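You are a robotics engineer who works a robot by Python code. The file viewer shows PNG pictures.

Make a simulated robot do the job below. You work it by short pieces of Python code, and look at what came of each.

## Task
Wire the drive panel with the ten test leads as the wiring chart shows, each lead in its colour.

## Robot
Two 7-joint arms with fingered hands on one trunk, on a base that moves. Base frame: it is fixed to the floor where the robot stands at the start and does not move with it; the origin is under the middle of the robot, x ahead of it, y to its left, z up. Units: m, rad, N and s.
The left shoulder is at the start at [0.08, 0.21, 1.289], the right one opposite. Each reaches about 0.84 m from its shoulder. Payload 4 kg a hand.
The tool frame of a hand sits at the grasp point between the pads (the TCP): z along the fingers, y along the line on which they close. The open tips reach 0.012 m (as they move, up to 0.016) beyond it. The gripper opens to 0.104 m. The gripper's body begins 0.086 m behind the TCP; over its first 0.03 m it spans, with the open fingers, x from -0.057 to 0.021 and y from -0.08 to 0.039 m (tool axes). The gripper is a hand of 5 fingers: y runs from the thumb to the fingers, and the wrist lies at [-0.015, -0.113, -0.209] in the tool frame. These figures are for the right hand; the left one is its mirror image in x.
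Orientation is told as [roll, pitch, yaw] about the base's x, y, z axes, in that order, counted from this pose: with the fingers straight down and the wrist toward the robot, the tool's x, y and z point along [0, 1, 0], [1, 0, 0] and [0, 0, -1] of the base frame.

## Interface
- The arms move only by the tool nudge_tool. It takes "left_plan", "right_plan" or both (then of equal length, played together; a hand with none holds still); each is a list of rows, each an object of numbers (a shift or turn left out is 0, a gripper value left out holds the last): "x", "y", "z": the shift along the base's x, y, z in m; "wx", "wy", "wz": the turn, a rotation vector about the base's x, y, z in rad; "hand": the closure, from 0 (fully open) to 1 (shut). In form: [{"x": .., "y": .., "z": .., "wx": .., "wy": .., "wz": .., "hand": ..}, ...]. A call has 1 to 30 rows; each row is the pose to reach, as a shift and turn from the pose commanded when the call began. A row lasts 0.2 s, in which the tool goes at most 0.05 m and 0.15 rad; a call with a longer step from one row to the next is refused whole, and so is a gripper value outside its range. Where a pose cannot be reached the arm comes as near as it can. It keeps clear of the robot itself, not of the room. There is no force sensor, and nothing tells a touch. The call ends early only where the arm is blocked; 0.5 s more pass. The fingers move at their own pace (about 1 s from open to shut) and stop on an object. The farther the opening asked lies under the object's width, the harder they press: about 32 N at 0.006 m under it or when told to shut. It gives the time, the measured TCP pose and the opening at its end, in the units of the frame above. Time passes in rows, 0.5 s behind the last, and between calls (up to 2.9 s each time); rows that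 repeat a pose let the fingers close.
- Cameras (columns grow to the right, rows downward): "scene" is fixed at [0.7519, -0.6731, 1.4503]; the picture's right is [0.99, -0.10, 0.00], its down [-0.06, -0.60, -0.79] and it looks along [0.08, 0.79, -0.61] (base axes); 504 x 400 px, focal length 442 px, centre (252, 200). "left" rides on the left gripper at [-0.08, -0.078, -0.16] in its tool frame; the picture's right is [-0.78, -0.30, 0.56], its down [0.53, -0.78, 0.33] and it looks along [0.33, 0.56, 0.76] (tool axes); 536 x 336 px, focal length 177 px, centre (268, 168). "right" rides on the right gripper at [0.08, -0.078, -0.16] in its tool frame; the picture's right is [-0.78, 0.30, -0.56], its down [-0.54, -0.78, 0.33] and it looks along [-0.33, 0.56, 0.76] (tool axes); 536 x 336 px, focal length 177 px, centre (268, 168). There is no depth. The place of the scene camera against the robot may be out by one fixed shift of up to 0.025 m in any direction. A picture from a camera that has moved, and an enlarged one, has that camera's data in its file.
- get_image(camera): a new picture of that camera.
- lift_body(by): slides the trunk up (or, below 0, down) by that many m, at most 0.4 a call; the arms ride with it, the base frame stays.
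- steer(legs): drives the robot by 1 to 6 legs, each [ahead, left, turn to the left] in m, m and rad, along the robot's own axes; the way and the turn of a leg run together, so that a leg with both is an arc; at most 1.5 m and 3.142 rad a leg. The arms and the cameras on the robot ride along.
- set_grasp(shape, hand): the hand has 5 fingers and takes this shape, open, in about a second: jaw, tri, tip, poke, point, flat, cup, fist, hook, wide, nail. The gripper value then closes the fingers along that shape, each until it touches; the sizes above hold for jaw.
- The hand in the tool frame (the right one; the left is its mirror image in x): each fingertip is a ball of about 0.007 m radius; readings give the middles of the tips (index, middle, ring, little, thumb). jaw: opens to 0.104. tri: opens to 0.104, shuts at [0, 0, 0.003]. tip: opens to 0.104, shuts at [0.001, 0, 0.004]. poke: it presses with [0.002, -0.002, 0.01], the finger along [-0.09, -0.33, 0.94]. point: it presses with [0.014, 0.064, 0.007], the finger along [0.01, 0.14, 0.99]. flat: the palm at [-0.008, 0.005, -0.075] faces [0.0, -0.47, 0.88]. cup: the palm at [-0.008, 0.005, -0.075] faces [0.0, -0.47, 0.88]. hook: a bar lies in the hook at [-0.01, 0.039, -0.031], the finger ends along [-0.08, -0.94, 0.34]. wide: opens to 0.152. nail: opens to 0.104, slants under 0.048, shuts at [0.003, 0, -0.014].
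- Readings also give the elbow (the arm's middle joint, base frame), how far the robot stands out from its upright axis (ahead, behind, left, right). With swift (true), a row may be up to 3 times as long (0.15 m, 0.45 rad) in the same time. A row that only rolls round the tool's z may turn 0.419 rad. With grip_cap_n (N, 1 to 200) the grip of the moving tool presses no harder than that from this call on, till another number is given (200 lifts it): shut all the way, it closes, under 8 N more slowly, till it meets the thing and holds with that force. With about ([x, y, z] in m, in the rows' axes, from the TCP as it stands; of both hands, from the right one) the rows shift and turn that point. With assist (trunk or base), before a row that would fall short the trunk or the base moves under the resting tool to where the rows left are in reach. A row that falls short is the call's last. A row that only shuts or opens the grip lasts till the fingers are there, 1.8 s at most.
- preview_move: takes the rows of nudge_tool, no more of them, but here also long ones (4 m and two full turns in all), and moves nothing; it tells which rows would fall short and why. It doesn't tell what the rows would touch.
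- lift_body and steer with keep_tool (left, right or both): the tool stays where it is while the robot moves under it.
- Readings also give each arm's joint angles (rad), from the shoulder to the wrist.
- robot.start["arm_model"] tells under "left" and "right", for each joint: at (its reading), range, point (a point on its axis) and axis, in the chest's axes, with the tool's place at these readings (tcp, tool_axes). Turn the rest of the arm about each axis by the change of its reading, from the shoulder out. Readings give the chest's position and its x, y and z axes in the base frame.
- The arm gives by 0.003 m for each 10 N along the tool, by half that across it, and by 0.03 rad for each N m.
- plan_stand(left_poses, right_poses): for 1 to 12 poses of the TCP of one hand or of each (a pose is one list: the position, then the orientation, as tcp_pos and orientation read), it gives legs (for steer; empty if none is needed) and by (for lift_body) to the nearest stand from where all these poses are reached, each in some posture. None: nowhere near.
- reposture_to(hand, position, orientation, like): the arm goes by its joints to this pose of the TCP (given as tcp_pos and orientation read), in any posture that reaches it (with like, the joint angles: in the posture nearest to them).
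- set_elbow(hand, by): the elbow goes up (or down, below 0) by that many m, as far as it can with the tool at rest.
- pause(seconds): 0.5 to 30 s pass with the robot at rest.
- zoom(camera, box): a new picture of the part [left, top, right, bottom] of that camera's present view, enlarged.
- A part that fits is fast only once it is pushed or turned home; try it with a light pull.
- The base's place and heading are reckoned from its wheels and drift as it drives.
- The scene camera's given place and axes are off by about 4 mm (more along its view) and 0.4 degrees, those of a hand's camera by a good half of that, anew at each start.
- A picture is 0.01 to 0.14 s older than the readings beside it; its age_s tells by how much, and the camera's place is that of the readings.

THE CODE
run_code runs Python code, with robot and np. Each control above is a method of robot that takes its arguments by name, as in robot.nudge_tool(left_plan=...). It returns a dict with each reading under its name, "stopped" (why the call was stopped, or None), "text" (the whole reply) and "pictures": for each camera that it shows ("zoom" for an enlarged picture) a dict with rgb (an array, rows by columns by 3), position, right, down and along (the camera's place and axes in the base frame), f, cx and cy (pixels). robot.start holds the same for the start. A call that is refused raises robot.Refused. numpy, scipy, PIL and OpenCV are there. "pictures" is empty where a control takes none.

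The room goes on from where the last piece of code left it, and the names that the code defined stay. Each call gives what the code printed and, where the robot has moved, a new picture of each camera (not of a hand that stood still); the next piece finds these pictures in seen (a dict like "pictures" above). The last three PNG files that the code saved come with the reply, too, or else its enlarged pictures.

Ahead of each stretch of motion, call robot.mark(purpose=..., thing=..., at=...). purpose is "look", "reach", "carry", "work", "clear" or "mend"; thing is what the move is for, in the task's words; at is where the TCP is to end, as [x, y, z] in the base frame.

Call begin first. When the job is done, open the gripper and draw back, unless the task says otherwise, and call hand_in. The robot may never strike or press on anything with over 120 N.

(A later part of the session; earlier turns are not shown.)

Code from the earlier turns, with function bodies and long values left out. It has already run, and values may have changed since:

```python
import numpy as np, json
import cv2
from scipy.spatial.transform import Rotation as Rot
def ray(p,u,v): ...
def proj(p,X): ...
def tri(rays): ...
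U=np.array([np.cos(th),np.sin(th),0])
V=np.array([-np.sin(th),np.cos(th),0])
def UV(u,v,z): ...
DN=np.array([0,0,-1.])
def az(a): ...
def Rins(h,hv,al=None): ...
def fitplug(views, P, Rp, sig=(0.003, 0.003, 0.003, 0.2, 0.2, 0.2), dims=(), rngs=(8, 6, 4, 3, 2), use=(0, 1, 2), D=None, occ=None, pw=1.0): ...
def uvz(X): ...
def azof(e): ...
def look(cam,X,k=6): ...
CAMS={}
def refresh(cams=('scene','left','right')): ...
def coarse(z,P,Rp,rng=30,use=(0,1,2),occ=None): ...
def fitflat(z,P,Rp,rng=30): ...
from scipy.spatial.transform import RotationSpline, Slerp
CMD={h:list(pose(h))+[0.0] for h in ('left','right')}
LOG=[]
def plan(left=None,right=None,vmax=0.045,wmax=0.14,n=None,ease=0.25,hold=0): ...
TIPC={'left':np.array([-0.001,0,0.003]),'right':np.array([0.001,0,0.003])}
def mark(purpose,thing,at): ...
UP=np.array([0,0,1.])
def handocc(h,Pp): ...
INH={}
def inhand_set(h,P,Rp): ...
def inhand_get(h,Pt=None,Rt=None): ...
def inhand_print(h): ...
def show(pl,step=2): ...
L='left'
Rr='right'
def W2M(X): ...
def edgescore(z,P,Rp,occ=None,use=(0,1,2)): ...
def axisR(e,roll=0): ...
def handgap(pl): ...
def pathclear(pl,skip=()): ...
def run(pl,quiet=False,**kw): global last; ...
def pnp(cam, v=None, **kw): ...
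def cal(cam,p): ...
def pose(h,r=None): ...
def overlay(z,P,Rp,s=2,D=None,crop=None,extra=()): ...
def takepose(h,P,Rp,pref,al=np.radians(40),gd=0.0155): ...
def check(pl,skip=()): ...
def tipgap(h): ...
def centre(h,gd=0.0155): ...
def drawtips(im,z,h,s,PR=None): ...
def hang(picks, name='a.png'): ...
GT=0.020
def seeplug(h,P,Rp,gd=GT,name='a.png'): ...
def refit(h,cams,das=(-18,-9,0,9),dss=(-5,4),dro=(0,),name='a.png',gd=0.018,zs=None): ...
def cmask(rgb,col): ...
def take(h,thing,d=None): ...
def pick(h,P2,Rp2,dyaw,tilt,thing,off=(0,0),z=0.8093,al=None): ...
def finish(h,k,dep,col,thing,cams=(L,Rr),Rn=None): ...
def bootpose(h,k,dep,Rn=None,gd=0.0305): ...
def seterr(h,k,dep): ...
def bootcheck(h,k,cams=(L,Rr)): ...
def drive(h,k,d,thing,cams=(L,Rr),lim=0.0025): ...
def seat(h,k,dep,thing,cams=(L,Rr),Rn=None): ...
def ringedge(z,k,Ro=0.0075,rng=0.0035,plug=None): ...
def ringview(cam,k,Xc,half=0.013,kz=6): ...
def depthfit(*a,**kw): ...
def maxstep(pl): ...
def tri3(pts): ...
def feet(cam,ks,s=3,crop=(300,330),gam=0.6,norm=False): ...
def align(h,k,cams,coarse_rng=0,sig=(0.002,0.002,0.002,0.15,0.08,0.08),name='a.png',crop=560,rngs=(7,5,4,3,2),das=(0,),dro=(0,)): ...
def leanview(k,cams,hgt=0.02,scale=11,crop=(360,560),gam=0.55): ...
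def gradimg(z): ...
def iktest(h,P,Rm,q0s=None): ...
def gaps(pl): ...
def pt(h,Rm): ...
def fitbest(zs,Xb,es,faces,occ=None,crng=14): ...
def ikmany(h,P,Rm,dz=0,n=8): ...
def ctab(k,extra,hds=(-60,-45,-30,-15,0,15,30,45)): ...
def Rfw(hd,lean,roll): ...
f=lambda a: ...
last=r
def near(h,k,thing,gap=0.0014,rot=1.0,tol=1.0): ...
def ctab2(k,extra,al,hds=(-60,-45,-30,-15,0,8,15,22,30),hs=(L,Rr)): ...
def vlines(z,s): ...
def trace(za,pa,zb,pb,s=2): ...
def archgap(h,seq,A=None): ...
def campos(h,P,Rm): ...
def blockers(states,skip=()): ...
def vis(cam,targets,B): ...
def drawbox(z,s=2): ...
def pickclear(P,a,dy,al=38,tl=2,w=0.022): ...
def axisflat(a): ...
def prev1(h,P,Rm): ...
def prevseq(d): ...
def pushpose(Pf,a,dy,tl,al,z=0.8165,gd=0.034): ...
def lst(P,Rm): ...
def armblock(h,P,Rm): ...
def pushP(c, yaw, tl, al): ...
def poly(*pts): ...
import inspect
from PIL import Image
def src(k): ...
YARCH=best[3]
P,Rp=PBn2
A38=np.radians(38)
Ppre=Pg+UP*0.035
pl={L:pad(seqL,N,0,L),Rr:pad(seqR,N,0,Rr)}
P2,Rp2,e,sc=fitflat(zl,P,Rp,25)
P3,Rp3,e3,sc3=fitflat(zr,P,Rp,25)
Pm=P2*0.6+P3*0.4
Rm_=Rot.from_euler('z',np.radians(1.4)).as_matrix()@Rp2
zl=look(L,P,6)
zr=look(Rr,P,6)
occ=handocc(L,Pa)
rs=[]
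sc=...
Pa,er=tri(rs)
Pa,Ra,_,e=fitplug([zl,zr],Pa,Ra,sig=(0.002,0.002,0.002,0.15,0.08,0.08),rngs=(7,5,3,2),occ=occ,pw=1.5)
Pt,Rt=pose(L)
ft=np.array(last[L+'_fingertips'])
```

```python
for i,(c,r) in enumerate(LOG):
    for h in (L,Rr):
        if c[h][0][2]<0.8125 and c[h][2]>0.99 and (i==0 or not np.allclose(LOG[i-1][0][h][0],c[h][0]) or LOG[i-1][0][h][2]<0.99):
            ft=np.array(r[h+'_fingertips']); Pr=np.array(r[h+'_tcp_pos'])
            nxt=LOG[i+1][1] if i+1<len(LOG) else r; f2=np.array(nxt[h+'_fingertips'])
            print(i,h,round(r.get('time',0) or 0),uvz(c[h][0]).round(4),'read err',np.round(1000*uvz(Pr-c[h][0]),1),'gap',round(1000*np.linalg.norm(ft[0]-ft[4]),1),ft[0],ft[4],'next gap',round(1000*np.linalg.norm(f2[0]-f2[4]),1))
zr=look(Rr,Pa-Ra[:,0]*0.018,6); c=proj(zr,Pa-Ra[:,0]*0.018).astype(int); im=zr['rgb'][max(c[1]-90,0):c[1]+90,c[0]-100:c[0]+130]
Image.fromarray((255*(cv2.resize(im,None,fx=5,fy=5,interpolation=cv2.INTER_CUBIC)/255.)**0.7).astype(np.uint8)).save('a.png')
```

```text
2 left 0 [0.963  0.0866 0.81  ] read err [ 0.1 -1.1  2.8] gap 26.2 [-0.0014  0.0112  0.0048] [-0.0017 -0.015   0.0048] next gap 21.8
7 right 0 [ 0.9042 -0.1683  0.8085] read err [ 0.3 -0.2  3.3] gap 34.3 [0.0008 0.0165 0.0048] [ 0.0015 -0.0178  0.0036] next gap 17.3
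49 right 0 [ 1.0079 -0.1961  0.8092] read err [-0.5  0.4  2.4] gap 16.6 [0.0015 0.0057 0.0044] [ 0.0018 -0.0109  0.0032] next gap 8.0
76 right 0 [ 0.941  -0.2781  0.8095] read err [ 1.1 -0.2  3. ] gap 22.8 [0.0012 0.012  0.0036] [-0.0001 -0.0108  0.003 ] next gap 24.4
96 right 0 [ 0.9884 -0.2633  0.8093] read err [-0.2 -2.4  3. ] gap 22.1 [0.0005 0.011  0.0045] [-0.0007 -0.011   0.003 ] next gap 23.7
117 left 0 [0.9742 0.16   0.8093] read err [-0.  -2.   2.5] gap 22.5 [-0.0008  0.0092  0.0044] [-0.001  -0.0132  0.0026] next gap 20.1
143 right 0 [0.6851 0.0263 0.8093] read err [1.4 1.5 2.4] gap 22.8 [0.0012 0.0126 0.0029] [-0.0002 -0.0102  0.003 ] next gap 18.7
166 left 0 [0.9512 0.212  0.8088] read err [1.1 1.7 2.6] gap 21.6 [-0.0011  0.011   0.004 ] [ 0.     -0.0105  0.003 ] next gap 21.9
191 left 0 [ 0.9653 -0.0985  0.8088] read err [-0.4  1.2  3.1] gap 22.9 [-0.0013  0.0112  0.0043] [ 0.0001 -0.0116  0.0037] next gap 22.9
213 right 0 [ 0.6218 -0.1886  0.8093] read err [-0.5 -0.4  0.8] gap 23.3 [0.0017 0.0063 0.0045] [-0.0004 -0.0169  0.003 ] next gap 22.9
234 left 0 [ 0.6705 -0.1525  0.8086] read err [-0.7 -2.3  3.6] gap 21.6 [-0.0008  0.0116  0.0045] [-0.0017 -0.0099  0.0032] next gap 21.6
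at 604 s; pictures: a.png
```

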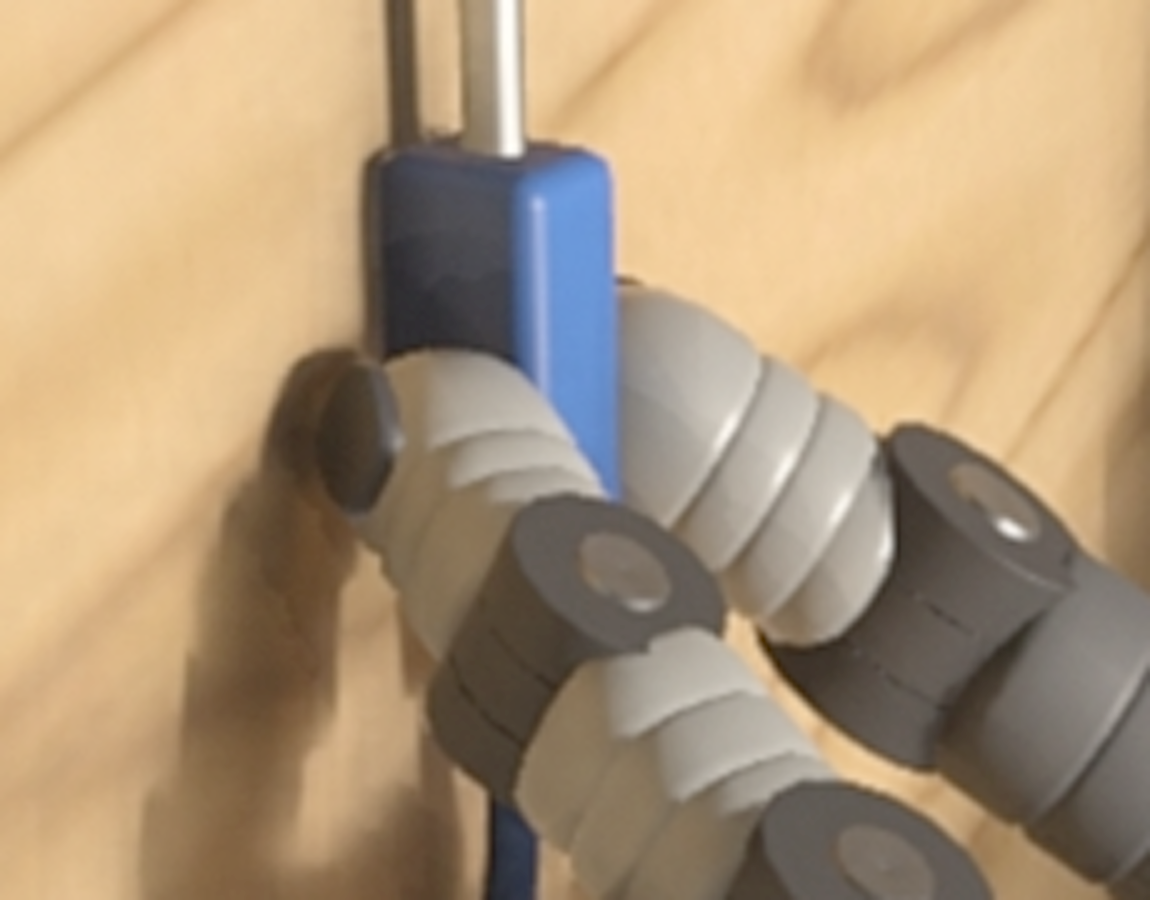

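```python
P0,R0,_=CMD[L]; P0=P0.copy(); Re=Rfw(-6,52,-104); sl=Slerp([0,1],Rot.from_matrix([R0,Re]))
wps=[(P0+UP*0.028+U*0.005,R0),(UV(0.725,-0.14,0.872),sl(0.38).as_matrix()),(UV(0.805,-0.112,0.908),sl(0.78).as_matrix()),(UV(0.875,-0.10,0.955),Rfw(-2,52,-108))]
pl=plan(left=wps,vmax=0.022,wmax=0.13,ease=0.18); print(len(pl[L]),gaps(pl),maxstep(pl)); print(archgap(L,pl[L])); show(pl,3); pathclear(pl); print(prevseq(pl))
Xf=UV(0.912,-0.213,0.806); bt=lambda a:a[0]+a[1]@(INH[L][0]-INH[L][1][:,0]*0.034)
print(np.round([np.linalg.norm(bt(a)-Xf) for a in pl[L]],3)); print(np.round([a[0][2] for a in pl[L]],3))
z1=look('scene',UV(0.92,-0.21,0.81),6); Image.fromarray(z1['rgb']).resize((1008,800),Image.LANCZOS).save('a.png')
```

```text
18 [0.122 0.118 0.112 0.109 0.111 0.115 0.12  0.126 0.135 0.146 0.158 0.171
 0.183 0.194 0.205 0.217 0.224 0.225] [(np.float64(0.021), 0.123)]
[82, 78, 72, 68, 68, 71, 75, 78, 79, 83, 87, 90, 92, 92, 92, 92, 94, 94]
left min margin 0.21 max err 0.0 max dq 0.12
   [ 0.671 -0.152  0.811] [ 0.43  0.9  -1.3   0.91  1.65 -1.78 -1.11  0.    0.23]
   [ 0.687 -0.151  0.852] [ 0.52  0.97 -1.31  1.12  1.65 -1.74 -1.06  0.    0.27]
   [ 0.719 -0.142  0.869] [ 0.69  1.01 -1.36  1.39  1.55 -1.56 -1.15  0.    0.45]
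   [ 0.76  -0.127  0.888] [ 0.84  1.   -1.37  1.58  1.42 -1.38 -1.32  0.    0.63]
   [ 0.812 -0.11   0.912] [ 0.95  0.93 -1.32  1.65  1.31 -1.21 -1.58  0.    0.8 ]
   [ 0.863 -0.102  0.946] [ 0.93  0.91 -1.23  1.62  1.25 -1.1  -1.75  0.    0.91]
   [ 0.875 -0.1    0.955] [ 0.91  0.9  -1.2   1.61  1.24 -1.08 -1.8   0.    0.93]
left tightest ((9.6, 'table', 'little mid'), 0)
['every row is in reach']
[0.236 0.235 0.231 0.223 0.216 0.208 0.201 0.194 0.188 0.182 0.178 0.175
 0.175 0.177 0.182 0.189 0.194 0.195]
[0.811 0.823 0.841 0.852 0.859 0.864 0.869 0.876 0.882 0.888 0.894 0.902
 0.912 0.923 0.935 0.946 0.954 0.955]
at 604 s; pictures: scene, a.png
```

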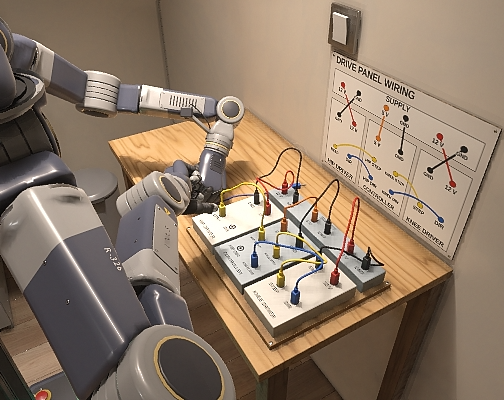

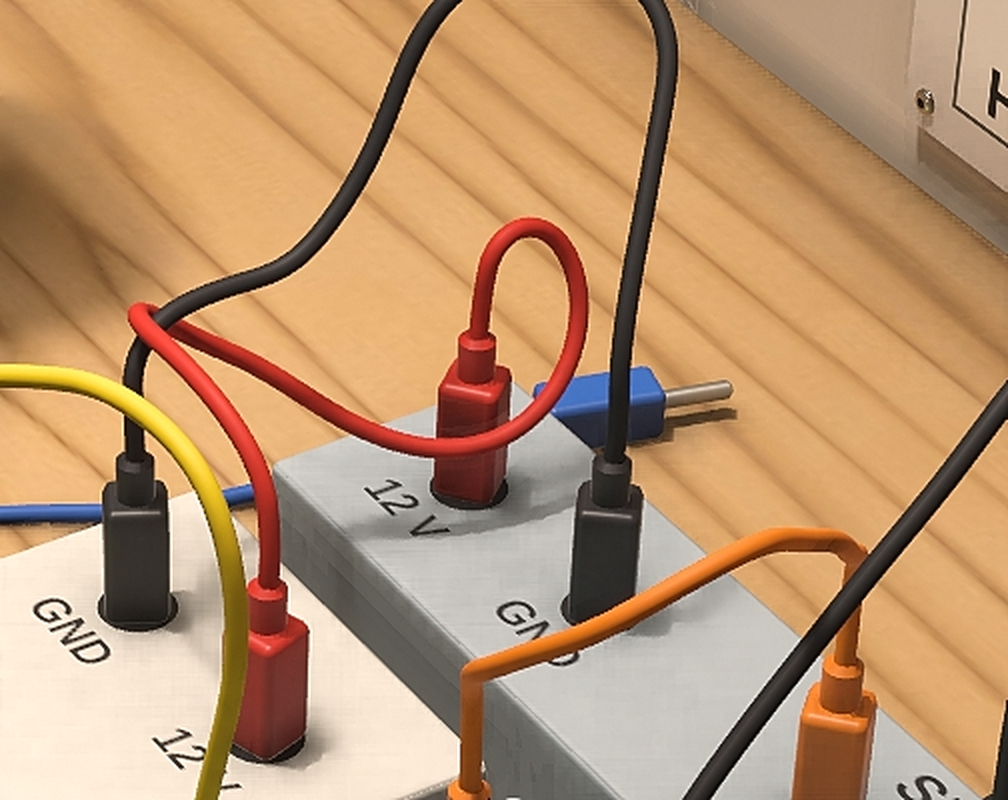

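```python
wps=[(P0+UP*0.028+U*0.006,R0),(UV(0.73,-0.143,0.866),sl(0.36).as_matrix()),(UV(0.812,-0.122,0.895),sl(0.76).as_matrix()),(UV(0.885,-0.113,0.945),Rfw(-2,52,-108))]
pl=plan(left=wps,vmax=0.021,wmax=0.125,ease=0.25); print(len(pl[L]),maxstep(pl),min(archgap(L,pl[L])),np.round([a[0][2] for a in pl[L]],3)); pv_=prevseq(pl); print(pv_)
if 'every row' in pv_[0]:
    mark('carry','blue lead',pl[L][-1][0]); run(pl,grip_cap_n=8); print(tipgap(L))
    z1=look('scene',UV(0.90,-0.16,0.90),3.2); Image.fromarray(z1['rgb']).resize((1008,800),Image.LANCZOS).save('b.png')
    refit(L,[L,'scene'],das=(-9,0,9),dss=(-5,4),name='a.png')
```

```text
19 [(np.float64(0.021), 0.124)] 65 [0.81  0.817 0.832 0.845 0.853 0.858 0.862 0.867 0.872 0.877 0.882 0.888
 0.896 0.907 0.919 0.931 0.94  0.944 0.945]
['every row is in reach']
left uvz [ 0.8843 -0.1128  0.9456] err mm [-0.7  0.2  0.6] (read [ 1.  -0.9 -0.5] ) mrad [ 1.  3. -1.] w 0.0069 q [ 0.86  0.89 -1.19  1.57  1.21 -1.06 -1.78] elb [0.51 0.14 1.02]
t 608.1 chest z 1.2076 stopped None
(21.7, [-0.0015, 0.0117, 0.0037], [-0.0001, -0.0099, 0.003], 0.0069)
  scores [0.66, 0.55, 0.55, 0.52, 0.49, 0.41]
left in hand: alpha 35.8 skew -1.6 roll -6.6 tip [-25.6  -0.1  27.8] pinch in plug [-18.1   0.6   5.3]
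at 608 s; pictures: scene, left, b.png, a.png
```

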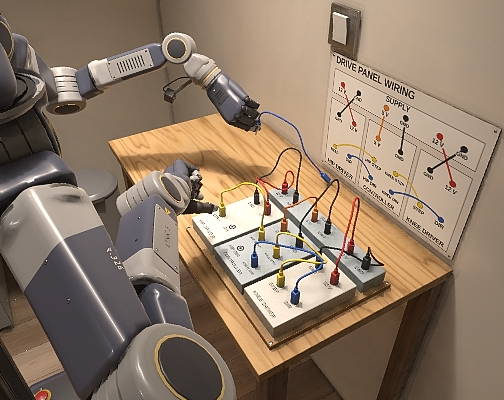

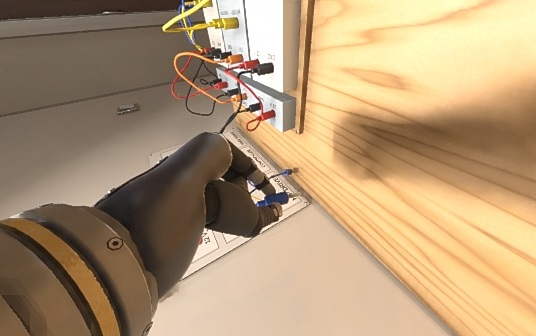

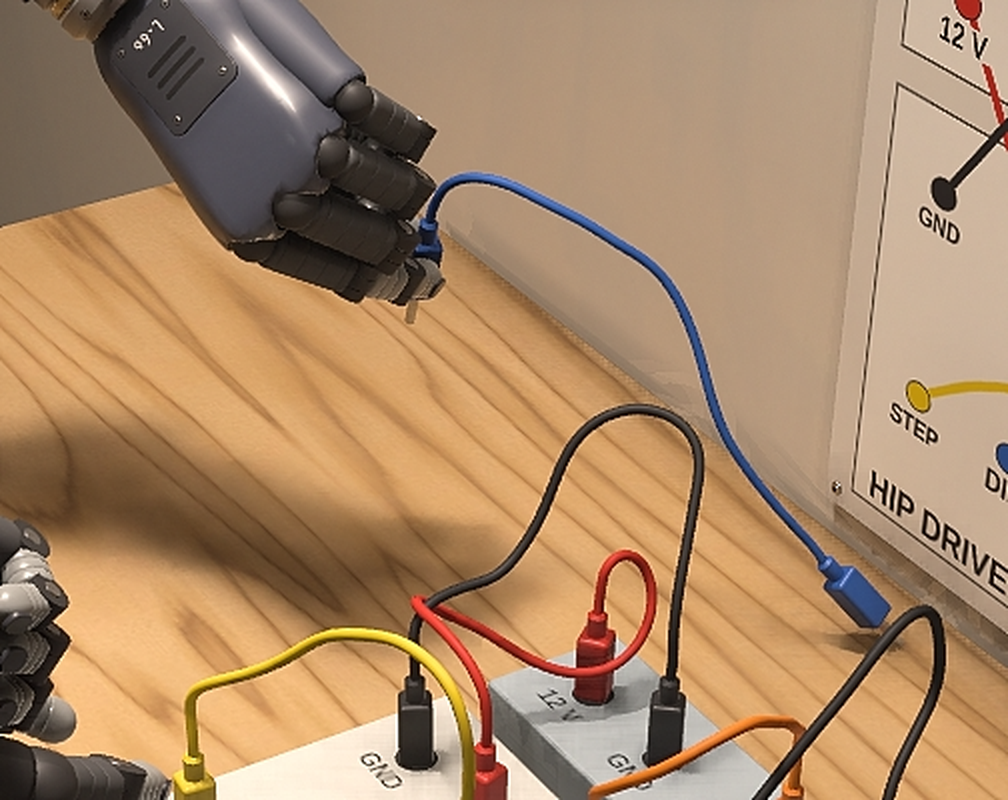

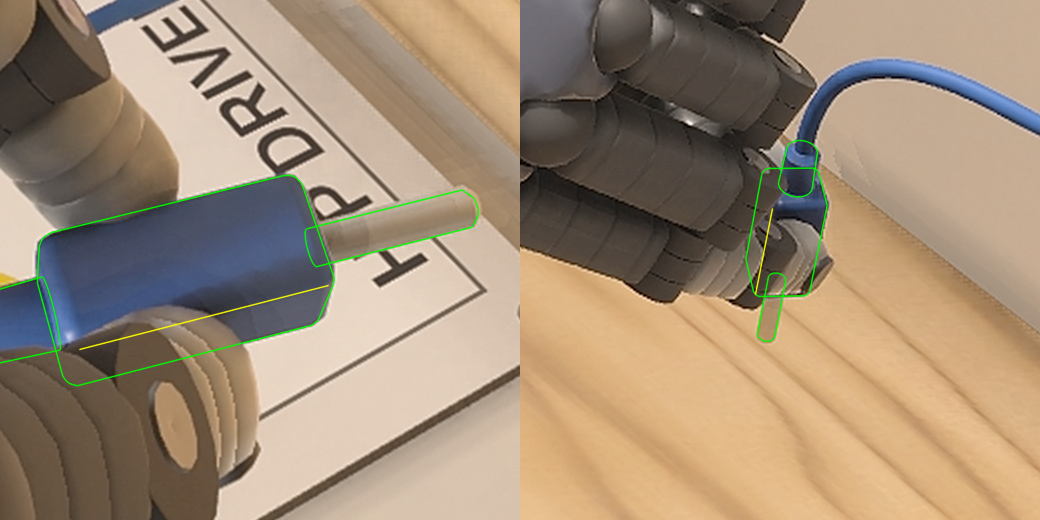

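```python
pnp(L)
o,d=ray(z1,857/2,597/2); o2,d2=ray(cal(L,CAMS[L]),288,172); Xf,er=tri([(o,d),(o2,d2)]); print(uvz(Xf),er, azof(Xf-pose(L)[0]), np.linalg.norm((Xf-pose(L)[0])[:2]))
zl=look(L,Xf,5); Image.fromarray(zl['rgb']).resize((1072,672),Image.LANCZOS).save('a.png')
for hd in (15,25,35):
    wps=[(UV(0.925,-0.115,0.965),Rfw(hd*0.8,54,-112)),(UV(0.94,-0.125,1.04),Rfw(hd,55,-114)),(UV(0.915,-0.11,1.11),Rfw(hd,55,-114)),(UV(0.85,-0.08,1.118),Rfw(hd*0.6,55,-112)),(UV(0.78,-0.065,1.115),Rfw(3,55,-112))]
    pl=plan(left=wps,vmax=0.022,wmax=0.11,ease=0.2); print(hd,len(pl[L])); show(pl,0); pathclear(pl); print(prevseq(pl))
e=Rfw(25,55,-114)@INH[L][1][:,0]; print('boot dir',uvz(-e),azof(-e))
```

```text
pnp left 0 [0. 0. 0. 0. 0. 0.] px None
[ 1.0103 -0.2437  0.822 ] [np.float64(6.818379707957049e-05), np.float64(6.81837970799225e-05)] -46.08363577467836 0.18173101200395847
15 19
left min margin 0.55 max err 0.0 max dq 0.15
left tightest ((98.9, 'wall', 'thumb tip'), 6)
['every row is in reach']
25 21
left min margin 0.55 max err 0.0 max dq 0.17
left tightest ((97.6, 'wall', 'index tip'), 8)
['every row is in reach']
35 22
left min margin 0.55 max err 0.0 max dq 0.17
left tightest ((95.1, 'wall', 'little mid'), 9)
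['every row is in reach']
boot dir [ 0.0951 -0.3483  0.9326] -74.73312786510658
at 608 s; pictures: scene, a.png
```

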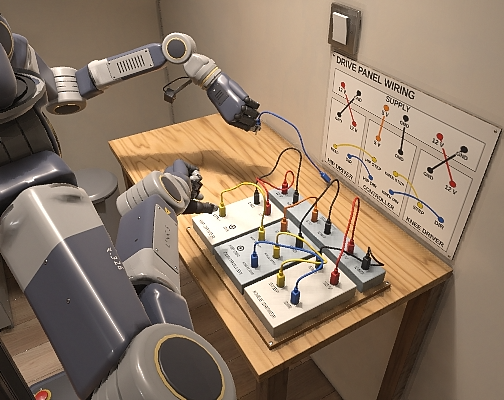

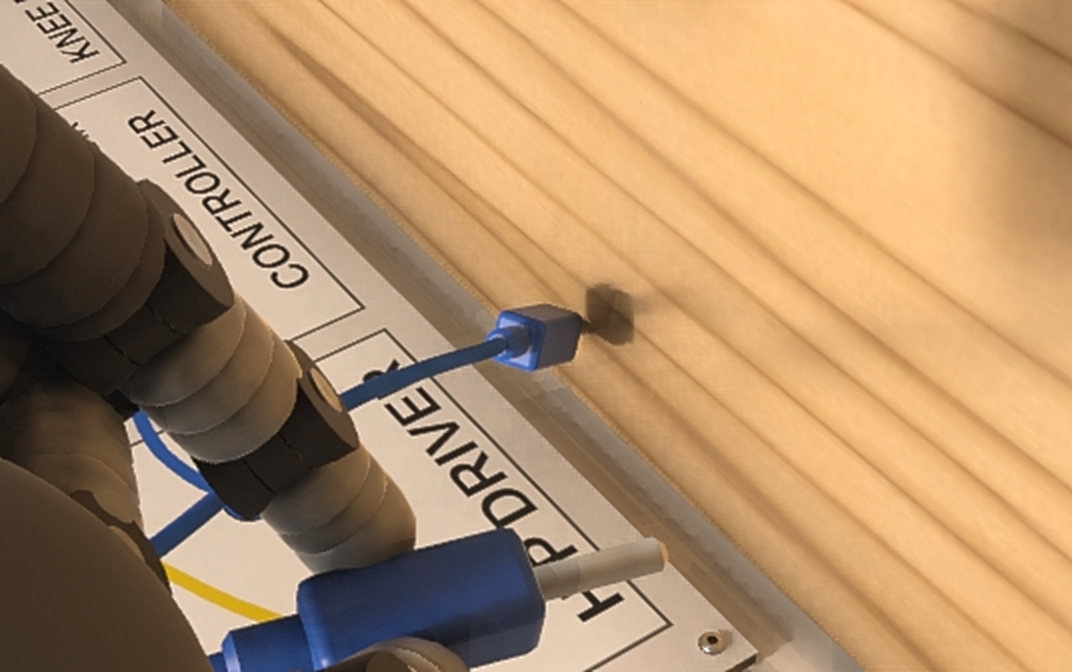

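```python
hd=27
wps=[(UV(0.925,-0.118,0.968),Rfw(hd*0.8,54,-112)),(UV(0.94,-0.128,1.04),Rfw(hd,55,-114)),(UV(0.915,-0.11,1.11),Rfw(hd,55,-114)),(UV(0.85,-0.085,1.12),Rfw(hd*0.65,55,-113)),(UV(0.775,-0.075,1.118),Rfw(5,55,-112))]
pl=plan(left=wps,vmax=0.02,wmax=0.1,ease=0.25); pv_=prevseq(pl); print(len(pl[L]),maxstep(pl),handgap(pl),pv_)
if 'every row' in pv_[0]:
    mark('carry','blue lead',pl[L][-1][0]); run(pl,grip_cap_n=8); print(tipgap(L))
```

```text
23 [(np.float64(0.02), 0.099)] 0.216 ['every row is in reach']
left uvz [ 0.7729 -0.0747  1.1202] err mm [-2.1  0.3  2.2] (read [0.1 1.  1.7] ) mrad [ 1.  0. -4.] w 0.0065 q [ 0.96  1.1  -0.83  2.07  1.3  -1.54 -1.35] elb [0.51 0.18 1.06]
t 612.9 chest z 1.208 stopped None
(23.5, [-0.0007, 0.0135, 0.0045], [-0.0012, -0.01, 0.0037], 0.0065)
at 615 s; pictures: scene, left
```

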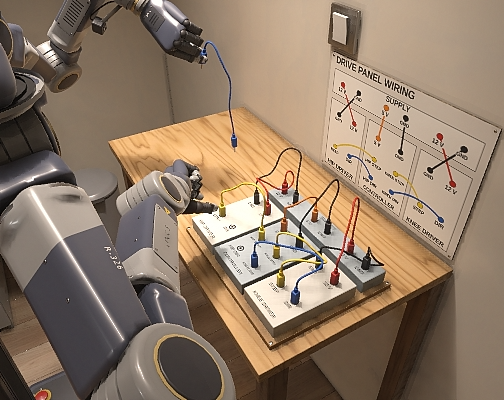

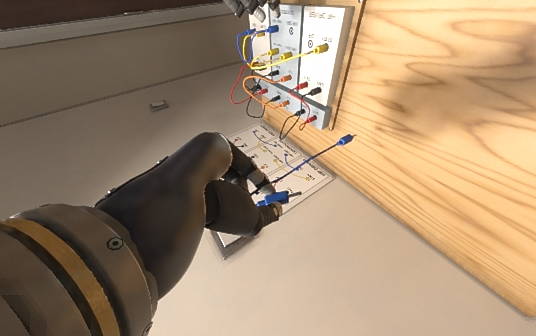

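```python
refresh(); pnp(L); pnp(Rr)
refit(L,[L,'scene'],das=(-12,-6,0,6),dss=(-4,4),name='b.png')
PH,RH=hang({'scene':(234,141),L:(345,140)})
print(uvz(PH-pose(L)[0]), azof(PH-pose(L)[0]))
z1=look('scene',PH+UP*0.12,2.4); Image.fromarray(z1['rgb']).resize((1008,800),Image.LANCZOS).save('c.png')
```

```text
left 2 mean off mm [-0.4  1.1] score 0.96
  pnp left 2 [ 0.  -0.3  0.4 -0.7 -0.1 -0.3] px 0.01
right 2 mean off mm [-1.1 -0.7] score 0.96
  pnp right 2 [ 0.3 -0.2  0.6  0.3 -0.3 -0.1] px 0.01
  scores [0.74, 0.74, 0.74, 0.74, 0.61, 0.56, 0.52, 0.52]
left in hand: alpha 30.5 skew -2.9 roll -5.6 tip [-27.9  -0.8  25.3] pinch in plug [-17.8   1.2   4.5]
  rolls [(17, np.float64(0.77)), (17, np.float64(0.77)), (16, np.float64(0.77)), (38, np.float64(0.62)), (-38, np.float64(0.61))]
hanging plug [ 0.8159 -0.1232  0.9043] dir [ 0.025   0.0234 -0.9994] face az 73 miss mm [0.1 0.1]
[ 0.0431 -0.0482 -0.2163] -48.21287718024238
at 616 s; pictures: b.png, a.png, c.png
```

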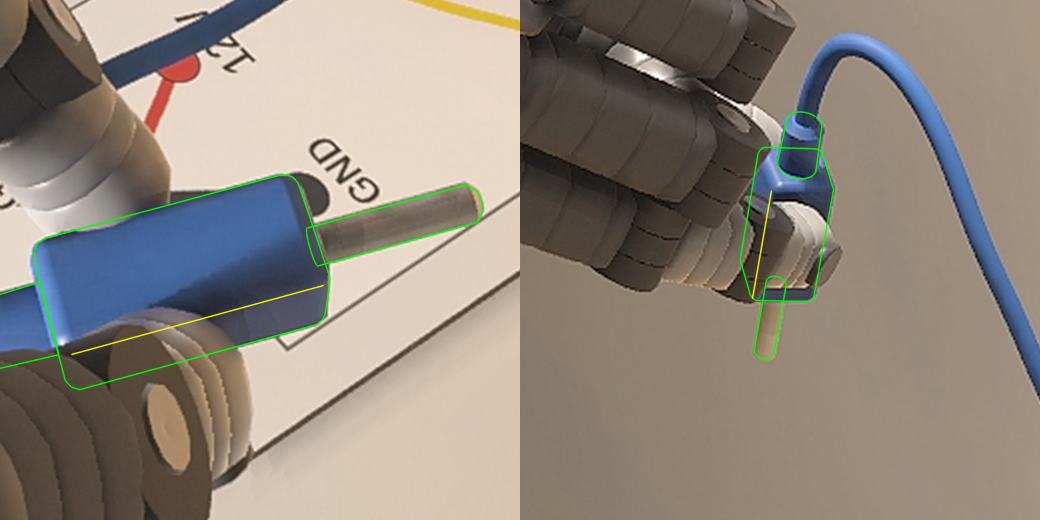

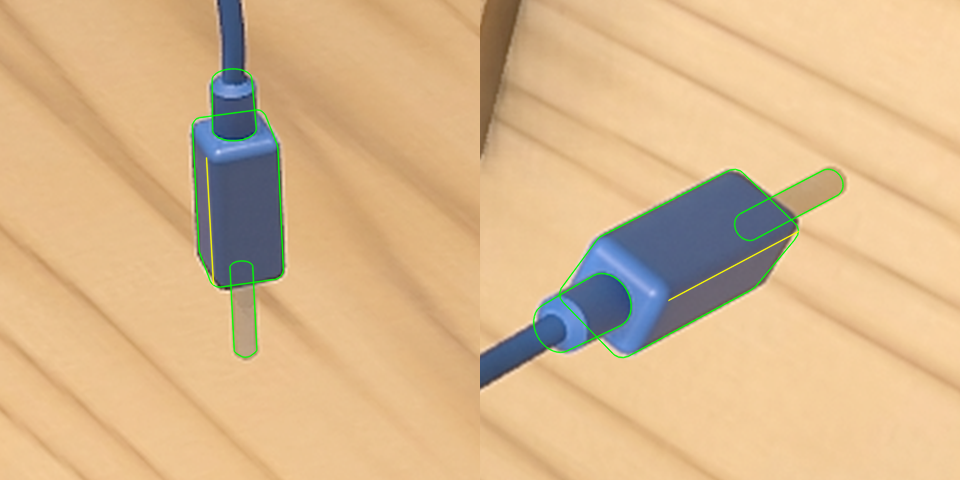

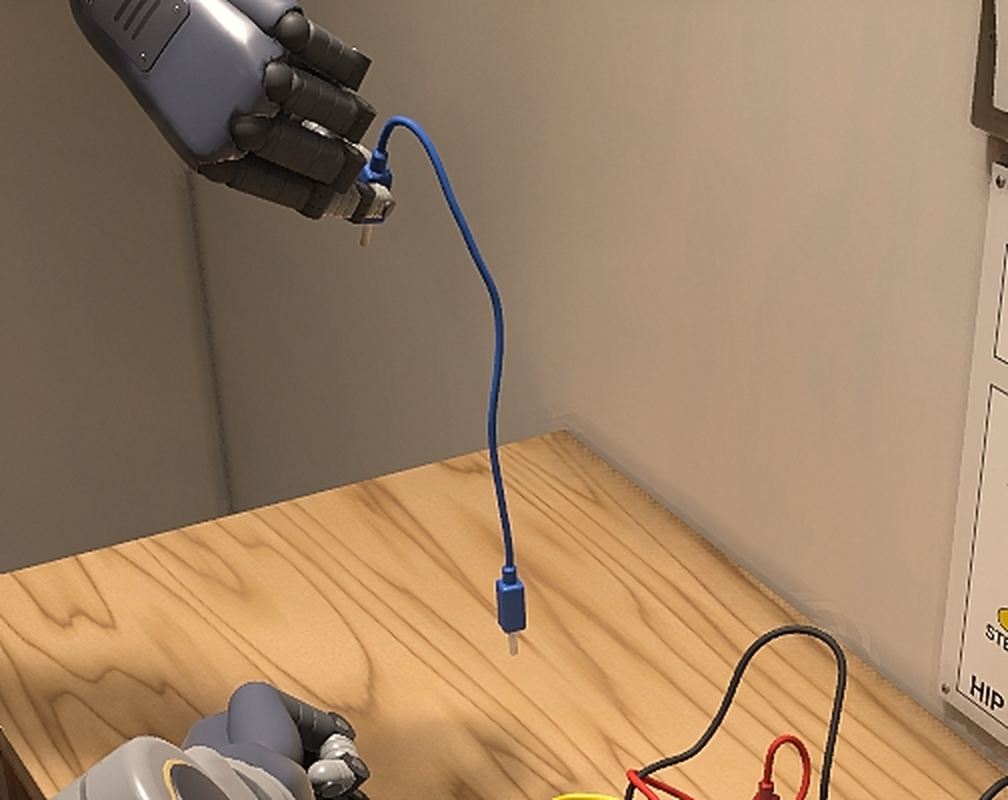

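```python
Pt,Rt,hv=takepose(Rr,PH,RH,-10,al=A38,gd=GT); Pt=Pt-UP*0.003+UV(0.002,0,0)-hv*0.002; print(uvz(Pt),azof(hv))
sl=Slerp([0,1],Rot.from_matrix([CMD[Rr][1],Rt]))
pl=plan(right=[(UV(0.672,-0.235,0.938),sl(0.4).as_matrix(),0.72),(UV(0.725,-0.15,0.93),sl(0.8).as_matrix(),0.70),(Pt-hv*0.042-V*0.006,Rt,0.70),(Pt-hv*0.022,Rt,0.70),(Pt,Rt,0.70)],vmax=0.035)
print(len(pl[Rr]),gaps(pl)); check(pl); print(archgap(Rr,pl[Rr],YARCH),archgap(Rr,pl[Rr])); show(pl,3)
```

```text
[ 0.8138 -0.1227  0.9239] -16.56729222750562
11 [0.227 0.205 0.178 0.153 0.129 0.109 0.096 0.087 0.076 0.069 0.069]
right min margin 0.23 max err 0.0 max dq 0.29
hand gap 0.069
right tightest ((60.4, 'HS', 'thumb tip'), 3)
tcp dist [0.325 0.281 0.237 0.207 0.199 0.204]
right max step 0.033 0.068
['every row is in reach']
[64, 58, 49, 47, 55, 72, 89, 109, 123, 125, 124] [150, 142, 133, 123, 116, 111, 111, 111, 102, 90, 86]
right min margin 0.23 max err 0.0 max dq 0.29
   [ 0.655 -0.32   0.94 ] [ 1.29  1.18 -2.2   2.34  0.26 -0.48 -0.44  0.    0.23]
   [ 0.674 -0.229  0.938] [ 0.83  0.68 -1.97  2.21 -0.07 -1.02 -0.32  0.    0.36]
   [ 0.728 -0.147  0.93 ] [ 0.06  0.45 -1.24  1.84 -0.28 -1.15 -0.34  0.    0.73]
   [ 0.809 -0.12   0.924] [-0.18  0.61 -0.96  1.52 -0.24 -1.05 -0.29  0.    0.96]
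   [ 0.814 -0.123  0.924] [-0.19  0.6  -0.93  1.51 -0.23 -1.03 -0.32  0.    0.97]
at 616 s; pictures: scene
```

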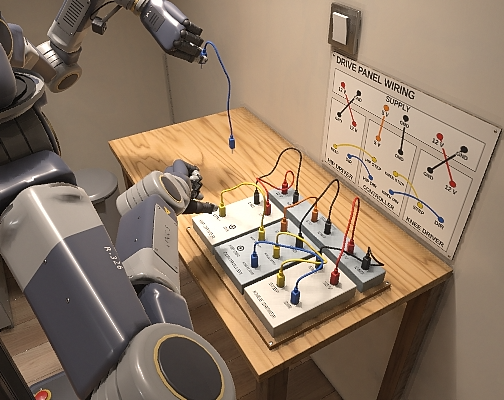

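```python
refresh(); pnp(L); PH0=PH.copy()
PH,RH=hang({'scene':(233,141),L:(345,140)}); print('moved',np.round(1000*uvz(PH-PH0),1))
Pt,Rt,hv=takepose(Rr,PH,RH,-10,al=A38,gd=GT); Pt=Pt-UP*0.003+UV(0.002,0,0)-hv*0.002
sl=Slerp([0,1],Rot.from_matrix([CMD[Rr][1],Rt]))
pl=plan(right=[(UV(0.672,-0.235,0.938),sl(0.4).as_matrix(),0.72),(UV(0.722,-0.148,0.93),sl(0.8).as_matrix(),0.70),(Pt-hv*0.045-V*0.005,Rt,0.70),(Pt-hv*0.022,Rt,0.70),(Pt,Rt,0.70)],vmax=0.03,ease=0.4)
pv_=prevseq(pl); print(len(pl[Rr]),pv_,handgap(pl))
if np.linalg.norm(PH-PH0)<0.006 and 'every row' in pv_[0]:
    mark('reach','blue lead: hanging plug',Pt); run(pl); pnp(Rr); PH,RH=seeplug(Rr,PH,RH)
    zsn=look(L,PH,6); Image.fromarray(drawtips(overlay(zsn,PH,RH,s=2),zsn,Rr,2)).save('b.png')
```

```text
left 2 mean off mm [0.05 0.  ] score 0.96
  pnp left 2 [ 0.  -0.4  0.4 -0.6 -0.1 -0.5] px 0.02
  rolls [(16, np.float64(0.79)), (17, np.float64(0.79)), (16, np.float64(0.78)), (38, np.float64(0.63)), (-38, np.float64(0.62))]
hanging plug [ 0.8159 -0.1232  0.9044] dir [ 0.0261  0.0221 -0.9994] face az 74 miss mm [0. 0.]
moved [ 0. -0.  0.]
14 ['every row is in reach'] 0.069
right uvz [ 0.8105 -0.1223  0.9239] err mm [-3.2  0.4  0. ] (read [-0.5 -2.1  0.4] ) mrad [ 0. -1.  2.] w 0.0327 q [-0.06  0.7  -1.16  1.54 -0.17 -1.06 -0.18] elb [ 0.56 -0.47  0.97]
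t 619.8 chest z 1.2088 stopped None
  pnp right 0 [0. 0. 0. 0. 0. 0.] px None
right in hand: alpha 37.6 skew -0.2 roll 15.3 tip [19.3 -0.5 23.9] pinch in plug [-12.2   0.9  -4.9]
  rms 0.30 at [ 0.8175 -0.1244  0.9104] centre [ 4.8 -0.8  9.1]
at 624 s; pictures: scene, right, a.png, b.png
```

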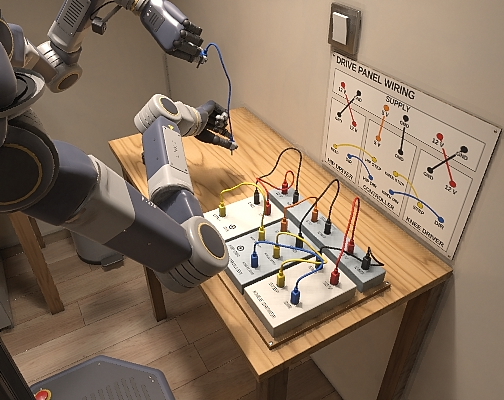

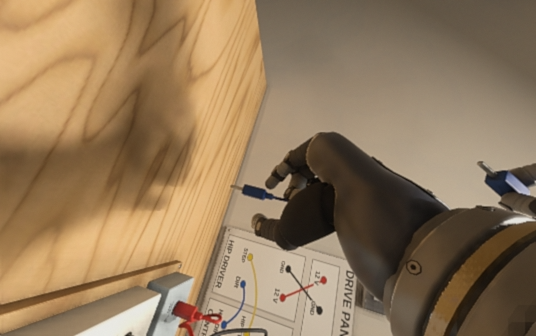

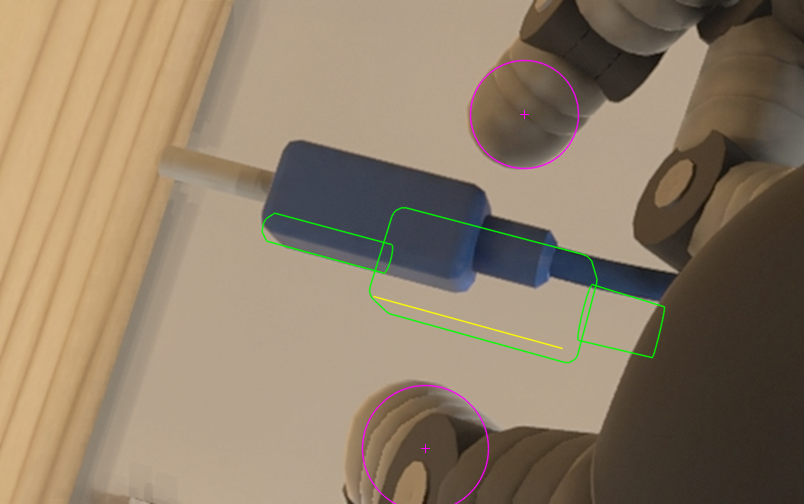

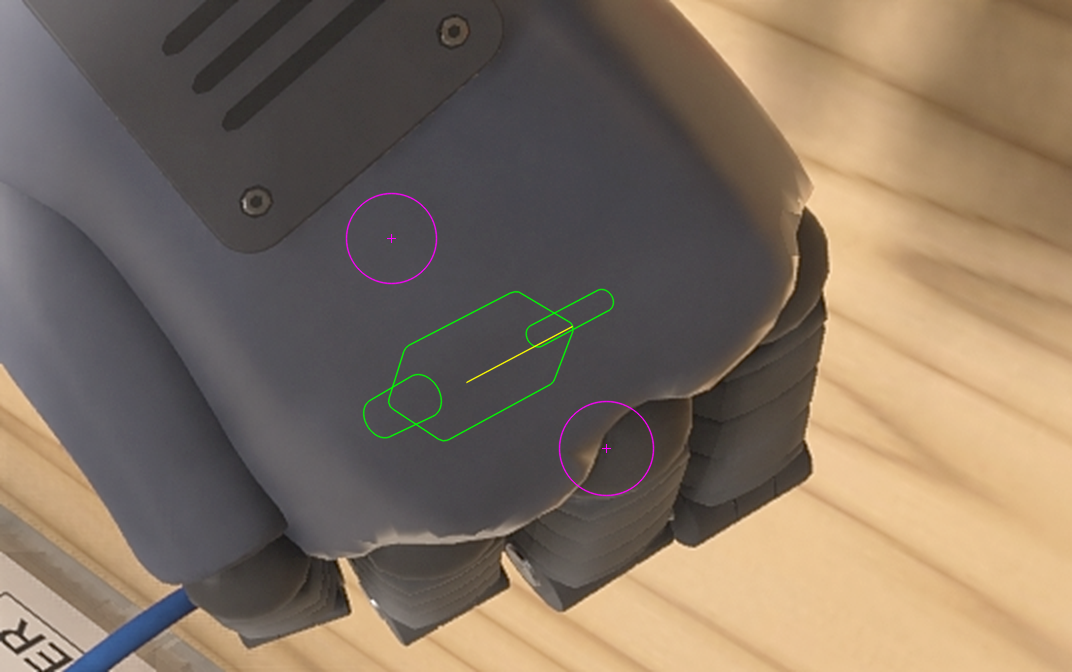

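```python
refresh()
PH,RH=hang({'scene':(232,144),Rr:(254,192)},name='a.png')
inhand_set(Rr,PH,RH); inhand_print(Rr); print('centre',np.round(1000*uvz(centre(Rr,0.0195)),1))
refit(L,[L,'scene'],das=(-30,-20,-10,0),dss=(-4,4),name='b.png'); print(tipgap(L))
z1=look('scene',PH+UP*0.12,2.4); Image.fromarray(z1['rgb']).resize((1008,800),Image.LANCZOS).save('c.png')
```

```text
rolls [(-39, np.float64(0.43)), (41, np.float64(0.42)), (-32, np.float64(0.41)), (8, np.float64(0.39)), (16, np.float64(0.39))]
hanging plug [ 0.8217 -0.1115  0.888 ] dir [-0.0049  0.0199 -0.9998] face az 39 miss mm [1.1 1.1]
right in hand: alpha 36.3 skew -0.6 roll -34.5 tip [37.5 12.3 37.6] pinch in plug [-34.7  -2.9 -14.7]
centre [  9.5  12.2 -13.9]
  scores [0.64, 0.64, 0.59, 0.46, 0.36, 0.28, 0.26, 0.26]
left in hand: alpha 4.0 skew -3.9 roll -3.4 tip [-34.3  -1.5  11.3] pinch in plug [-18.    0.9   5.1]
(24.3, [-0.0007, 0.0135, 0.0045], [-0.0003, -0.0107, 0.0029], 0.0065)
at 631 s; pictures: a.png, b.png, c.png
```

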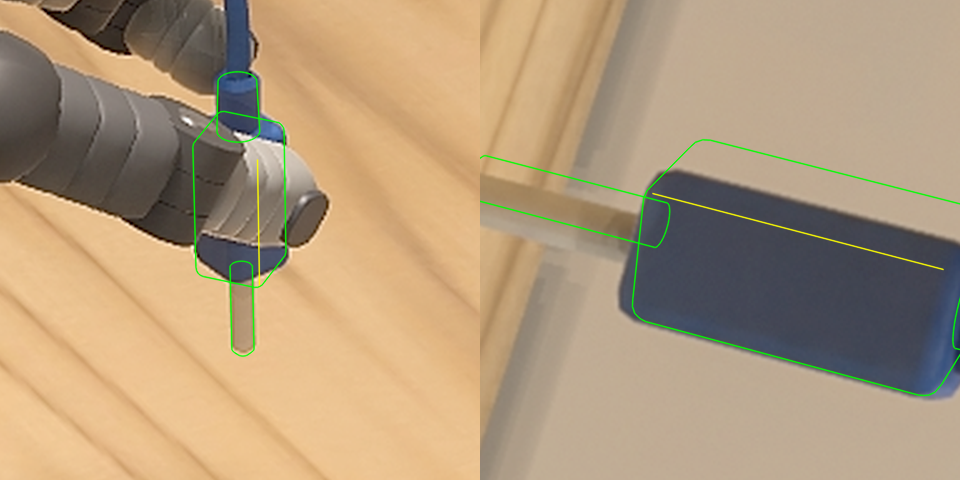

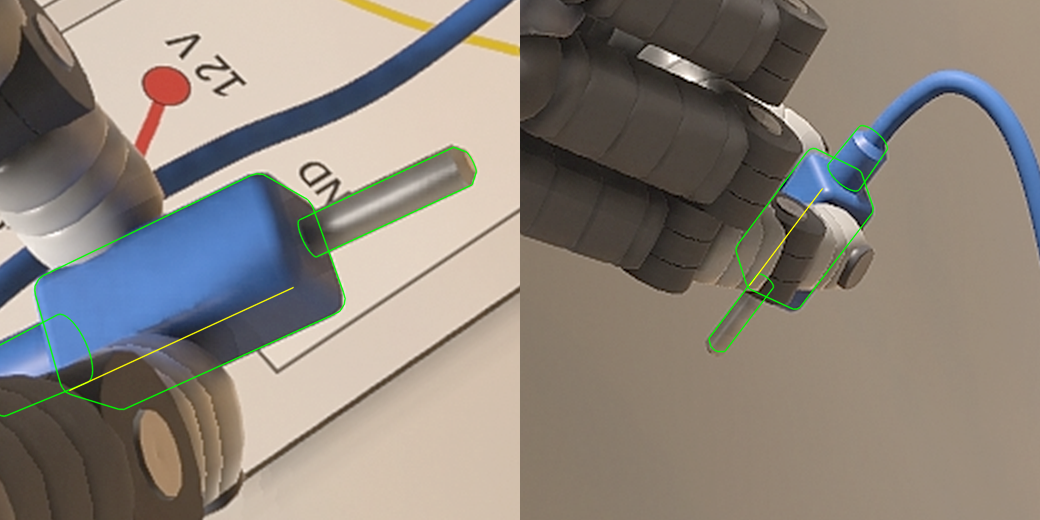

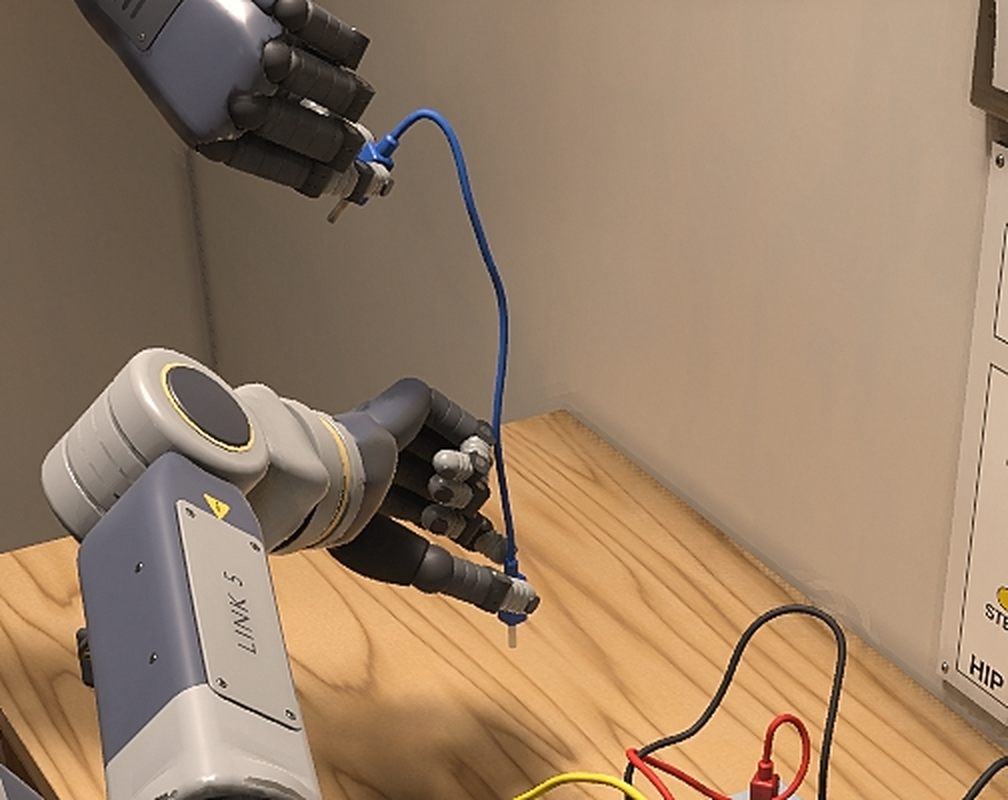

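```python
def quickhang(h,P,col,cams,rolls,name='a.png'):
    zs=[look(c,P-DN*0.010,4 if c==h else 6) for c in cams]; z=zs[0]; dep=(P-z['position'])@z['along']; px=z['f']/dep/1000
    m=(cmask(z['rgb'],col)>0.25).astype(np.uint8); r=int(4.0*px); m=cv2.morphologyEx(m,cv2.MORPH_CLOSE,np.ones((5,5),np.uint8))
    er=cv2.erode(m,cv2.getStructuringElement(cv2.MORPH_ELLIPSE,(2*r+1,2*r+1))); n,lab,st,ce=cv2.connectedComponentsWithStats(er)
    c0=proj(z,P-DN*0.0125); i=min(range(1,n),key=lambda j:np.linalg.norm(ce[j]-c0)-st[j,4]**0.5); o,d=ray(z,*ce[i])
    Pb=o+d*((P-DN*0.0125-o)@d)+DN*0.0125; occ=handocc(h,Pb); out=[]
    for ro in rolls:
        R1=axisR(DN,ro); rs=[]
        for zz in zs:
            dd,sc=coarse(zz,Pb,R1,10 if zz is z else 22,occ=occ); q=proj(zz,Pb)+dd; rs.append(ray(zz,q[0],q[1]))
        for P1 in ([tri(rs)[0],Pb] if len(zs)>1 else [rs[0][0]+rs[0][1]*((Pb-rs[0][0])@rs[0][1])]):
            P1,R2,_,e=fitplug(zs,P1,R1,sig=(0.002,0.002,0.002,0.2,0.05,0.05),rngs=(6,4,3,2),occ=occ,pw=1.5); out.append((np.mean([edgescore(zz,P1,R2,occ) for zz in zs]),P1,R2))
    sc,P1,R1=max(out,key=lambda a:a[0]); print('  hang',uvz(P1),'face az %.0f'%(azof(R1[:,1])%90),'score %.2f'%sc)
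    Image.fromarray(np.hstack([overlay(zz,P1,R1,s=2.5,crop=480) for zz in zs])).save(name); return P1,R1,sc
PH,RH,sc=quickhang(Rr,PH-UP*0.002,'blue',[Rr,'scene'],(-30,-10,10,30),'b.png')
if sc>0.55:
    Pt,Rt,hv=takepose(Rr,PH,RH,5,al=A38,gd=0.0195); hd=float(np.clip(azof(hv),-17,10)); Rt=Rins(Rr,az(hd),A38)
    Pt=PH+UP*0.0195-Rt@TIPC[Rr]-UP*0.002+(CMD[Rr][0]-pose(Rr)[0]); print('hd',azof(hv),hd,np.round(1000*uvz(Pt-CMD[Rr][0]),1))
    P0,R0,_=CMD[Rr]; n=max(3,int(np.ceil(Rot.from_matrix(Rt@R0.T).magnitude()/0.14))); sl=Slerp([0,1],Rot.from_matrix([R0,Rt]))
    mark('reach','blue lead: hanging plug',Pt)
    run({Rr:[(P0+(Pt-P0)*(i/n),sl(i/n).as_matrix(),0.72) for i in range(1,n+1)]},quiet=True); refresh((Rr,))
    PH,RH,sc=quickhang(Rr,PH-UP*0.002,'blue',[Rr,'scene'],(-30,-10,10,30),'c.png')
    inhand_set(Rr,PH,RH); inhand_print(Rr); d=centre(Rr,0.0195)-az(hd)*0.0005-UP*0.0005; print('centre',np.round(1000*uvz(d),1))
    if sc>0.55 and np.linalg.norm(d)<0.012: take(Rr,'blue lead: hanging plug',d)
```

```text
Traceback (most recent call last):
  File "code371", line 15, in <module>
    PH,RH,sc=quickhang(Rr,PH-UP*0.002,'blue',[Rr,'scene'],(-30,-10,10,30),'b.png')
             ~~~~~~~~~^^^^^^^^^^^^^^^^^^^^^^^^^^^^^^^^^^^^^^^^^^^^^^^^^^^^^^^^^^^^
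  File "code371", line 5, in quickhang
    c0=proj(z,P-DN*0.0125); i=min(range(1,n),key=lambda j:np.linalg.norm(ce[j]-c0)-st[j,4]**0.5); o,d=ray(z,*ce[i])
                              ~~~^^^^^^^^^^^^^^^^^^^^^^^^^^^^^^^^^^^^^^^^^^^^^^^^^^^^^^^^^^^^^^^
ValueError: min() iterable argument is empty
at 631 s; pictures: 4601_zoom.png, 4602_zoom.png
```

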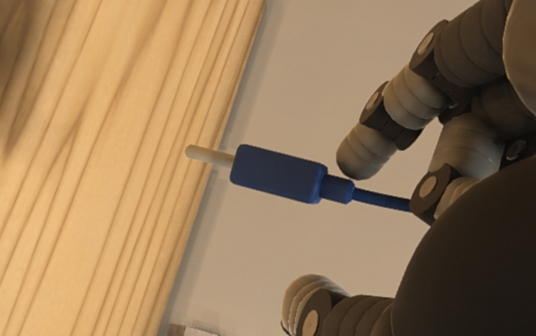

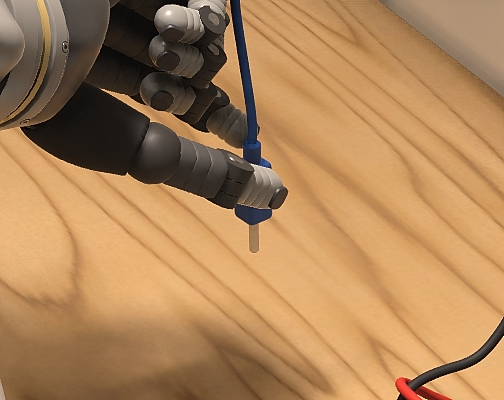

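```python
s=inspect.getsource(quickhang).replace("(cmask(z['rgb'],col)>0.25)","((z['rgb'][...,2].astype(int)-z['rgb'][...,0])>10)").replace('int(4.0*px)','int(3.6*px)')
exec(s)
PH,RH,sc=quickhang(Rr,PH,'blue',[Rr,'scene'],(-40,-25,-10,5,20,35),'a.png')
inhand_set(Rr,PH,RH); inhand_print(Rr); print('centre',np.round(1000*uvz(centre(Rr,0.0195)),1), uvz(RH[:,0]))
refit(L,[L,'scene'],das=(-10,-4,3),dss=(-3,3),name='b.png'); print(tipgap(L)); print(uvz(PH-pose(L)[0]),azof(PH-pose(L)[0]))
```

```text
hang [ 0.8215 -0.1122  0.8874] face az 10 score 0.56
right in hand: alpha 36.0 skew -1.4 roll 26.5 tip [38.  11.3 37.9] pinch in plug [-35.   -9.3 -11.5]
centre [  9.5  11.7 -14.4] [-0.0135  0.0076 -0.9999]
  scores [0.63, 0.63, 0.58, 0.58, 0.52, 0.44]
left in hand: alpha 3.7 skew -3.6 roll -3.5 tip [-34.3  -1.4  11.1] pinch in plug [-18.    0.9   5.2]
(24.3, [-0.0007, 0.0135, 0.0045], [-0.0003, -0.0107, 0.0029], 0.0065)
[ 0.0477 -0.0401 -0.233 ] -39.9972935721832
at 631 s; pictures: a.png, b.png
```

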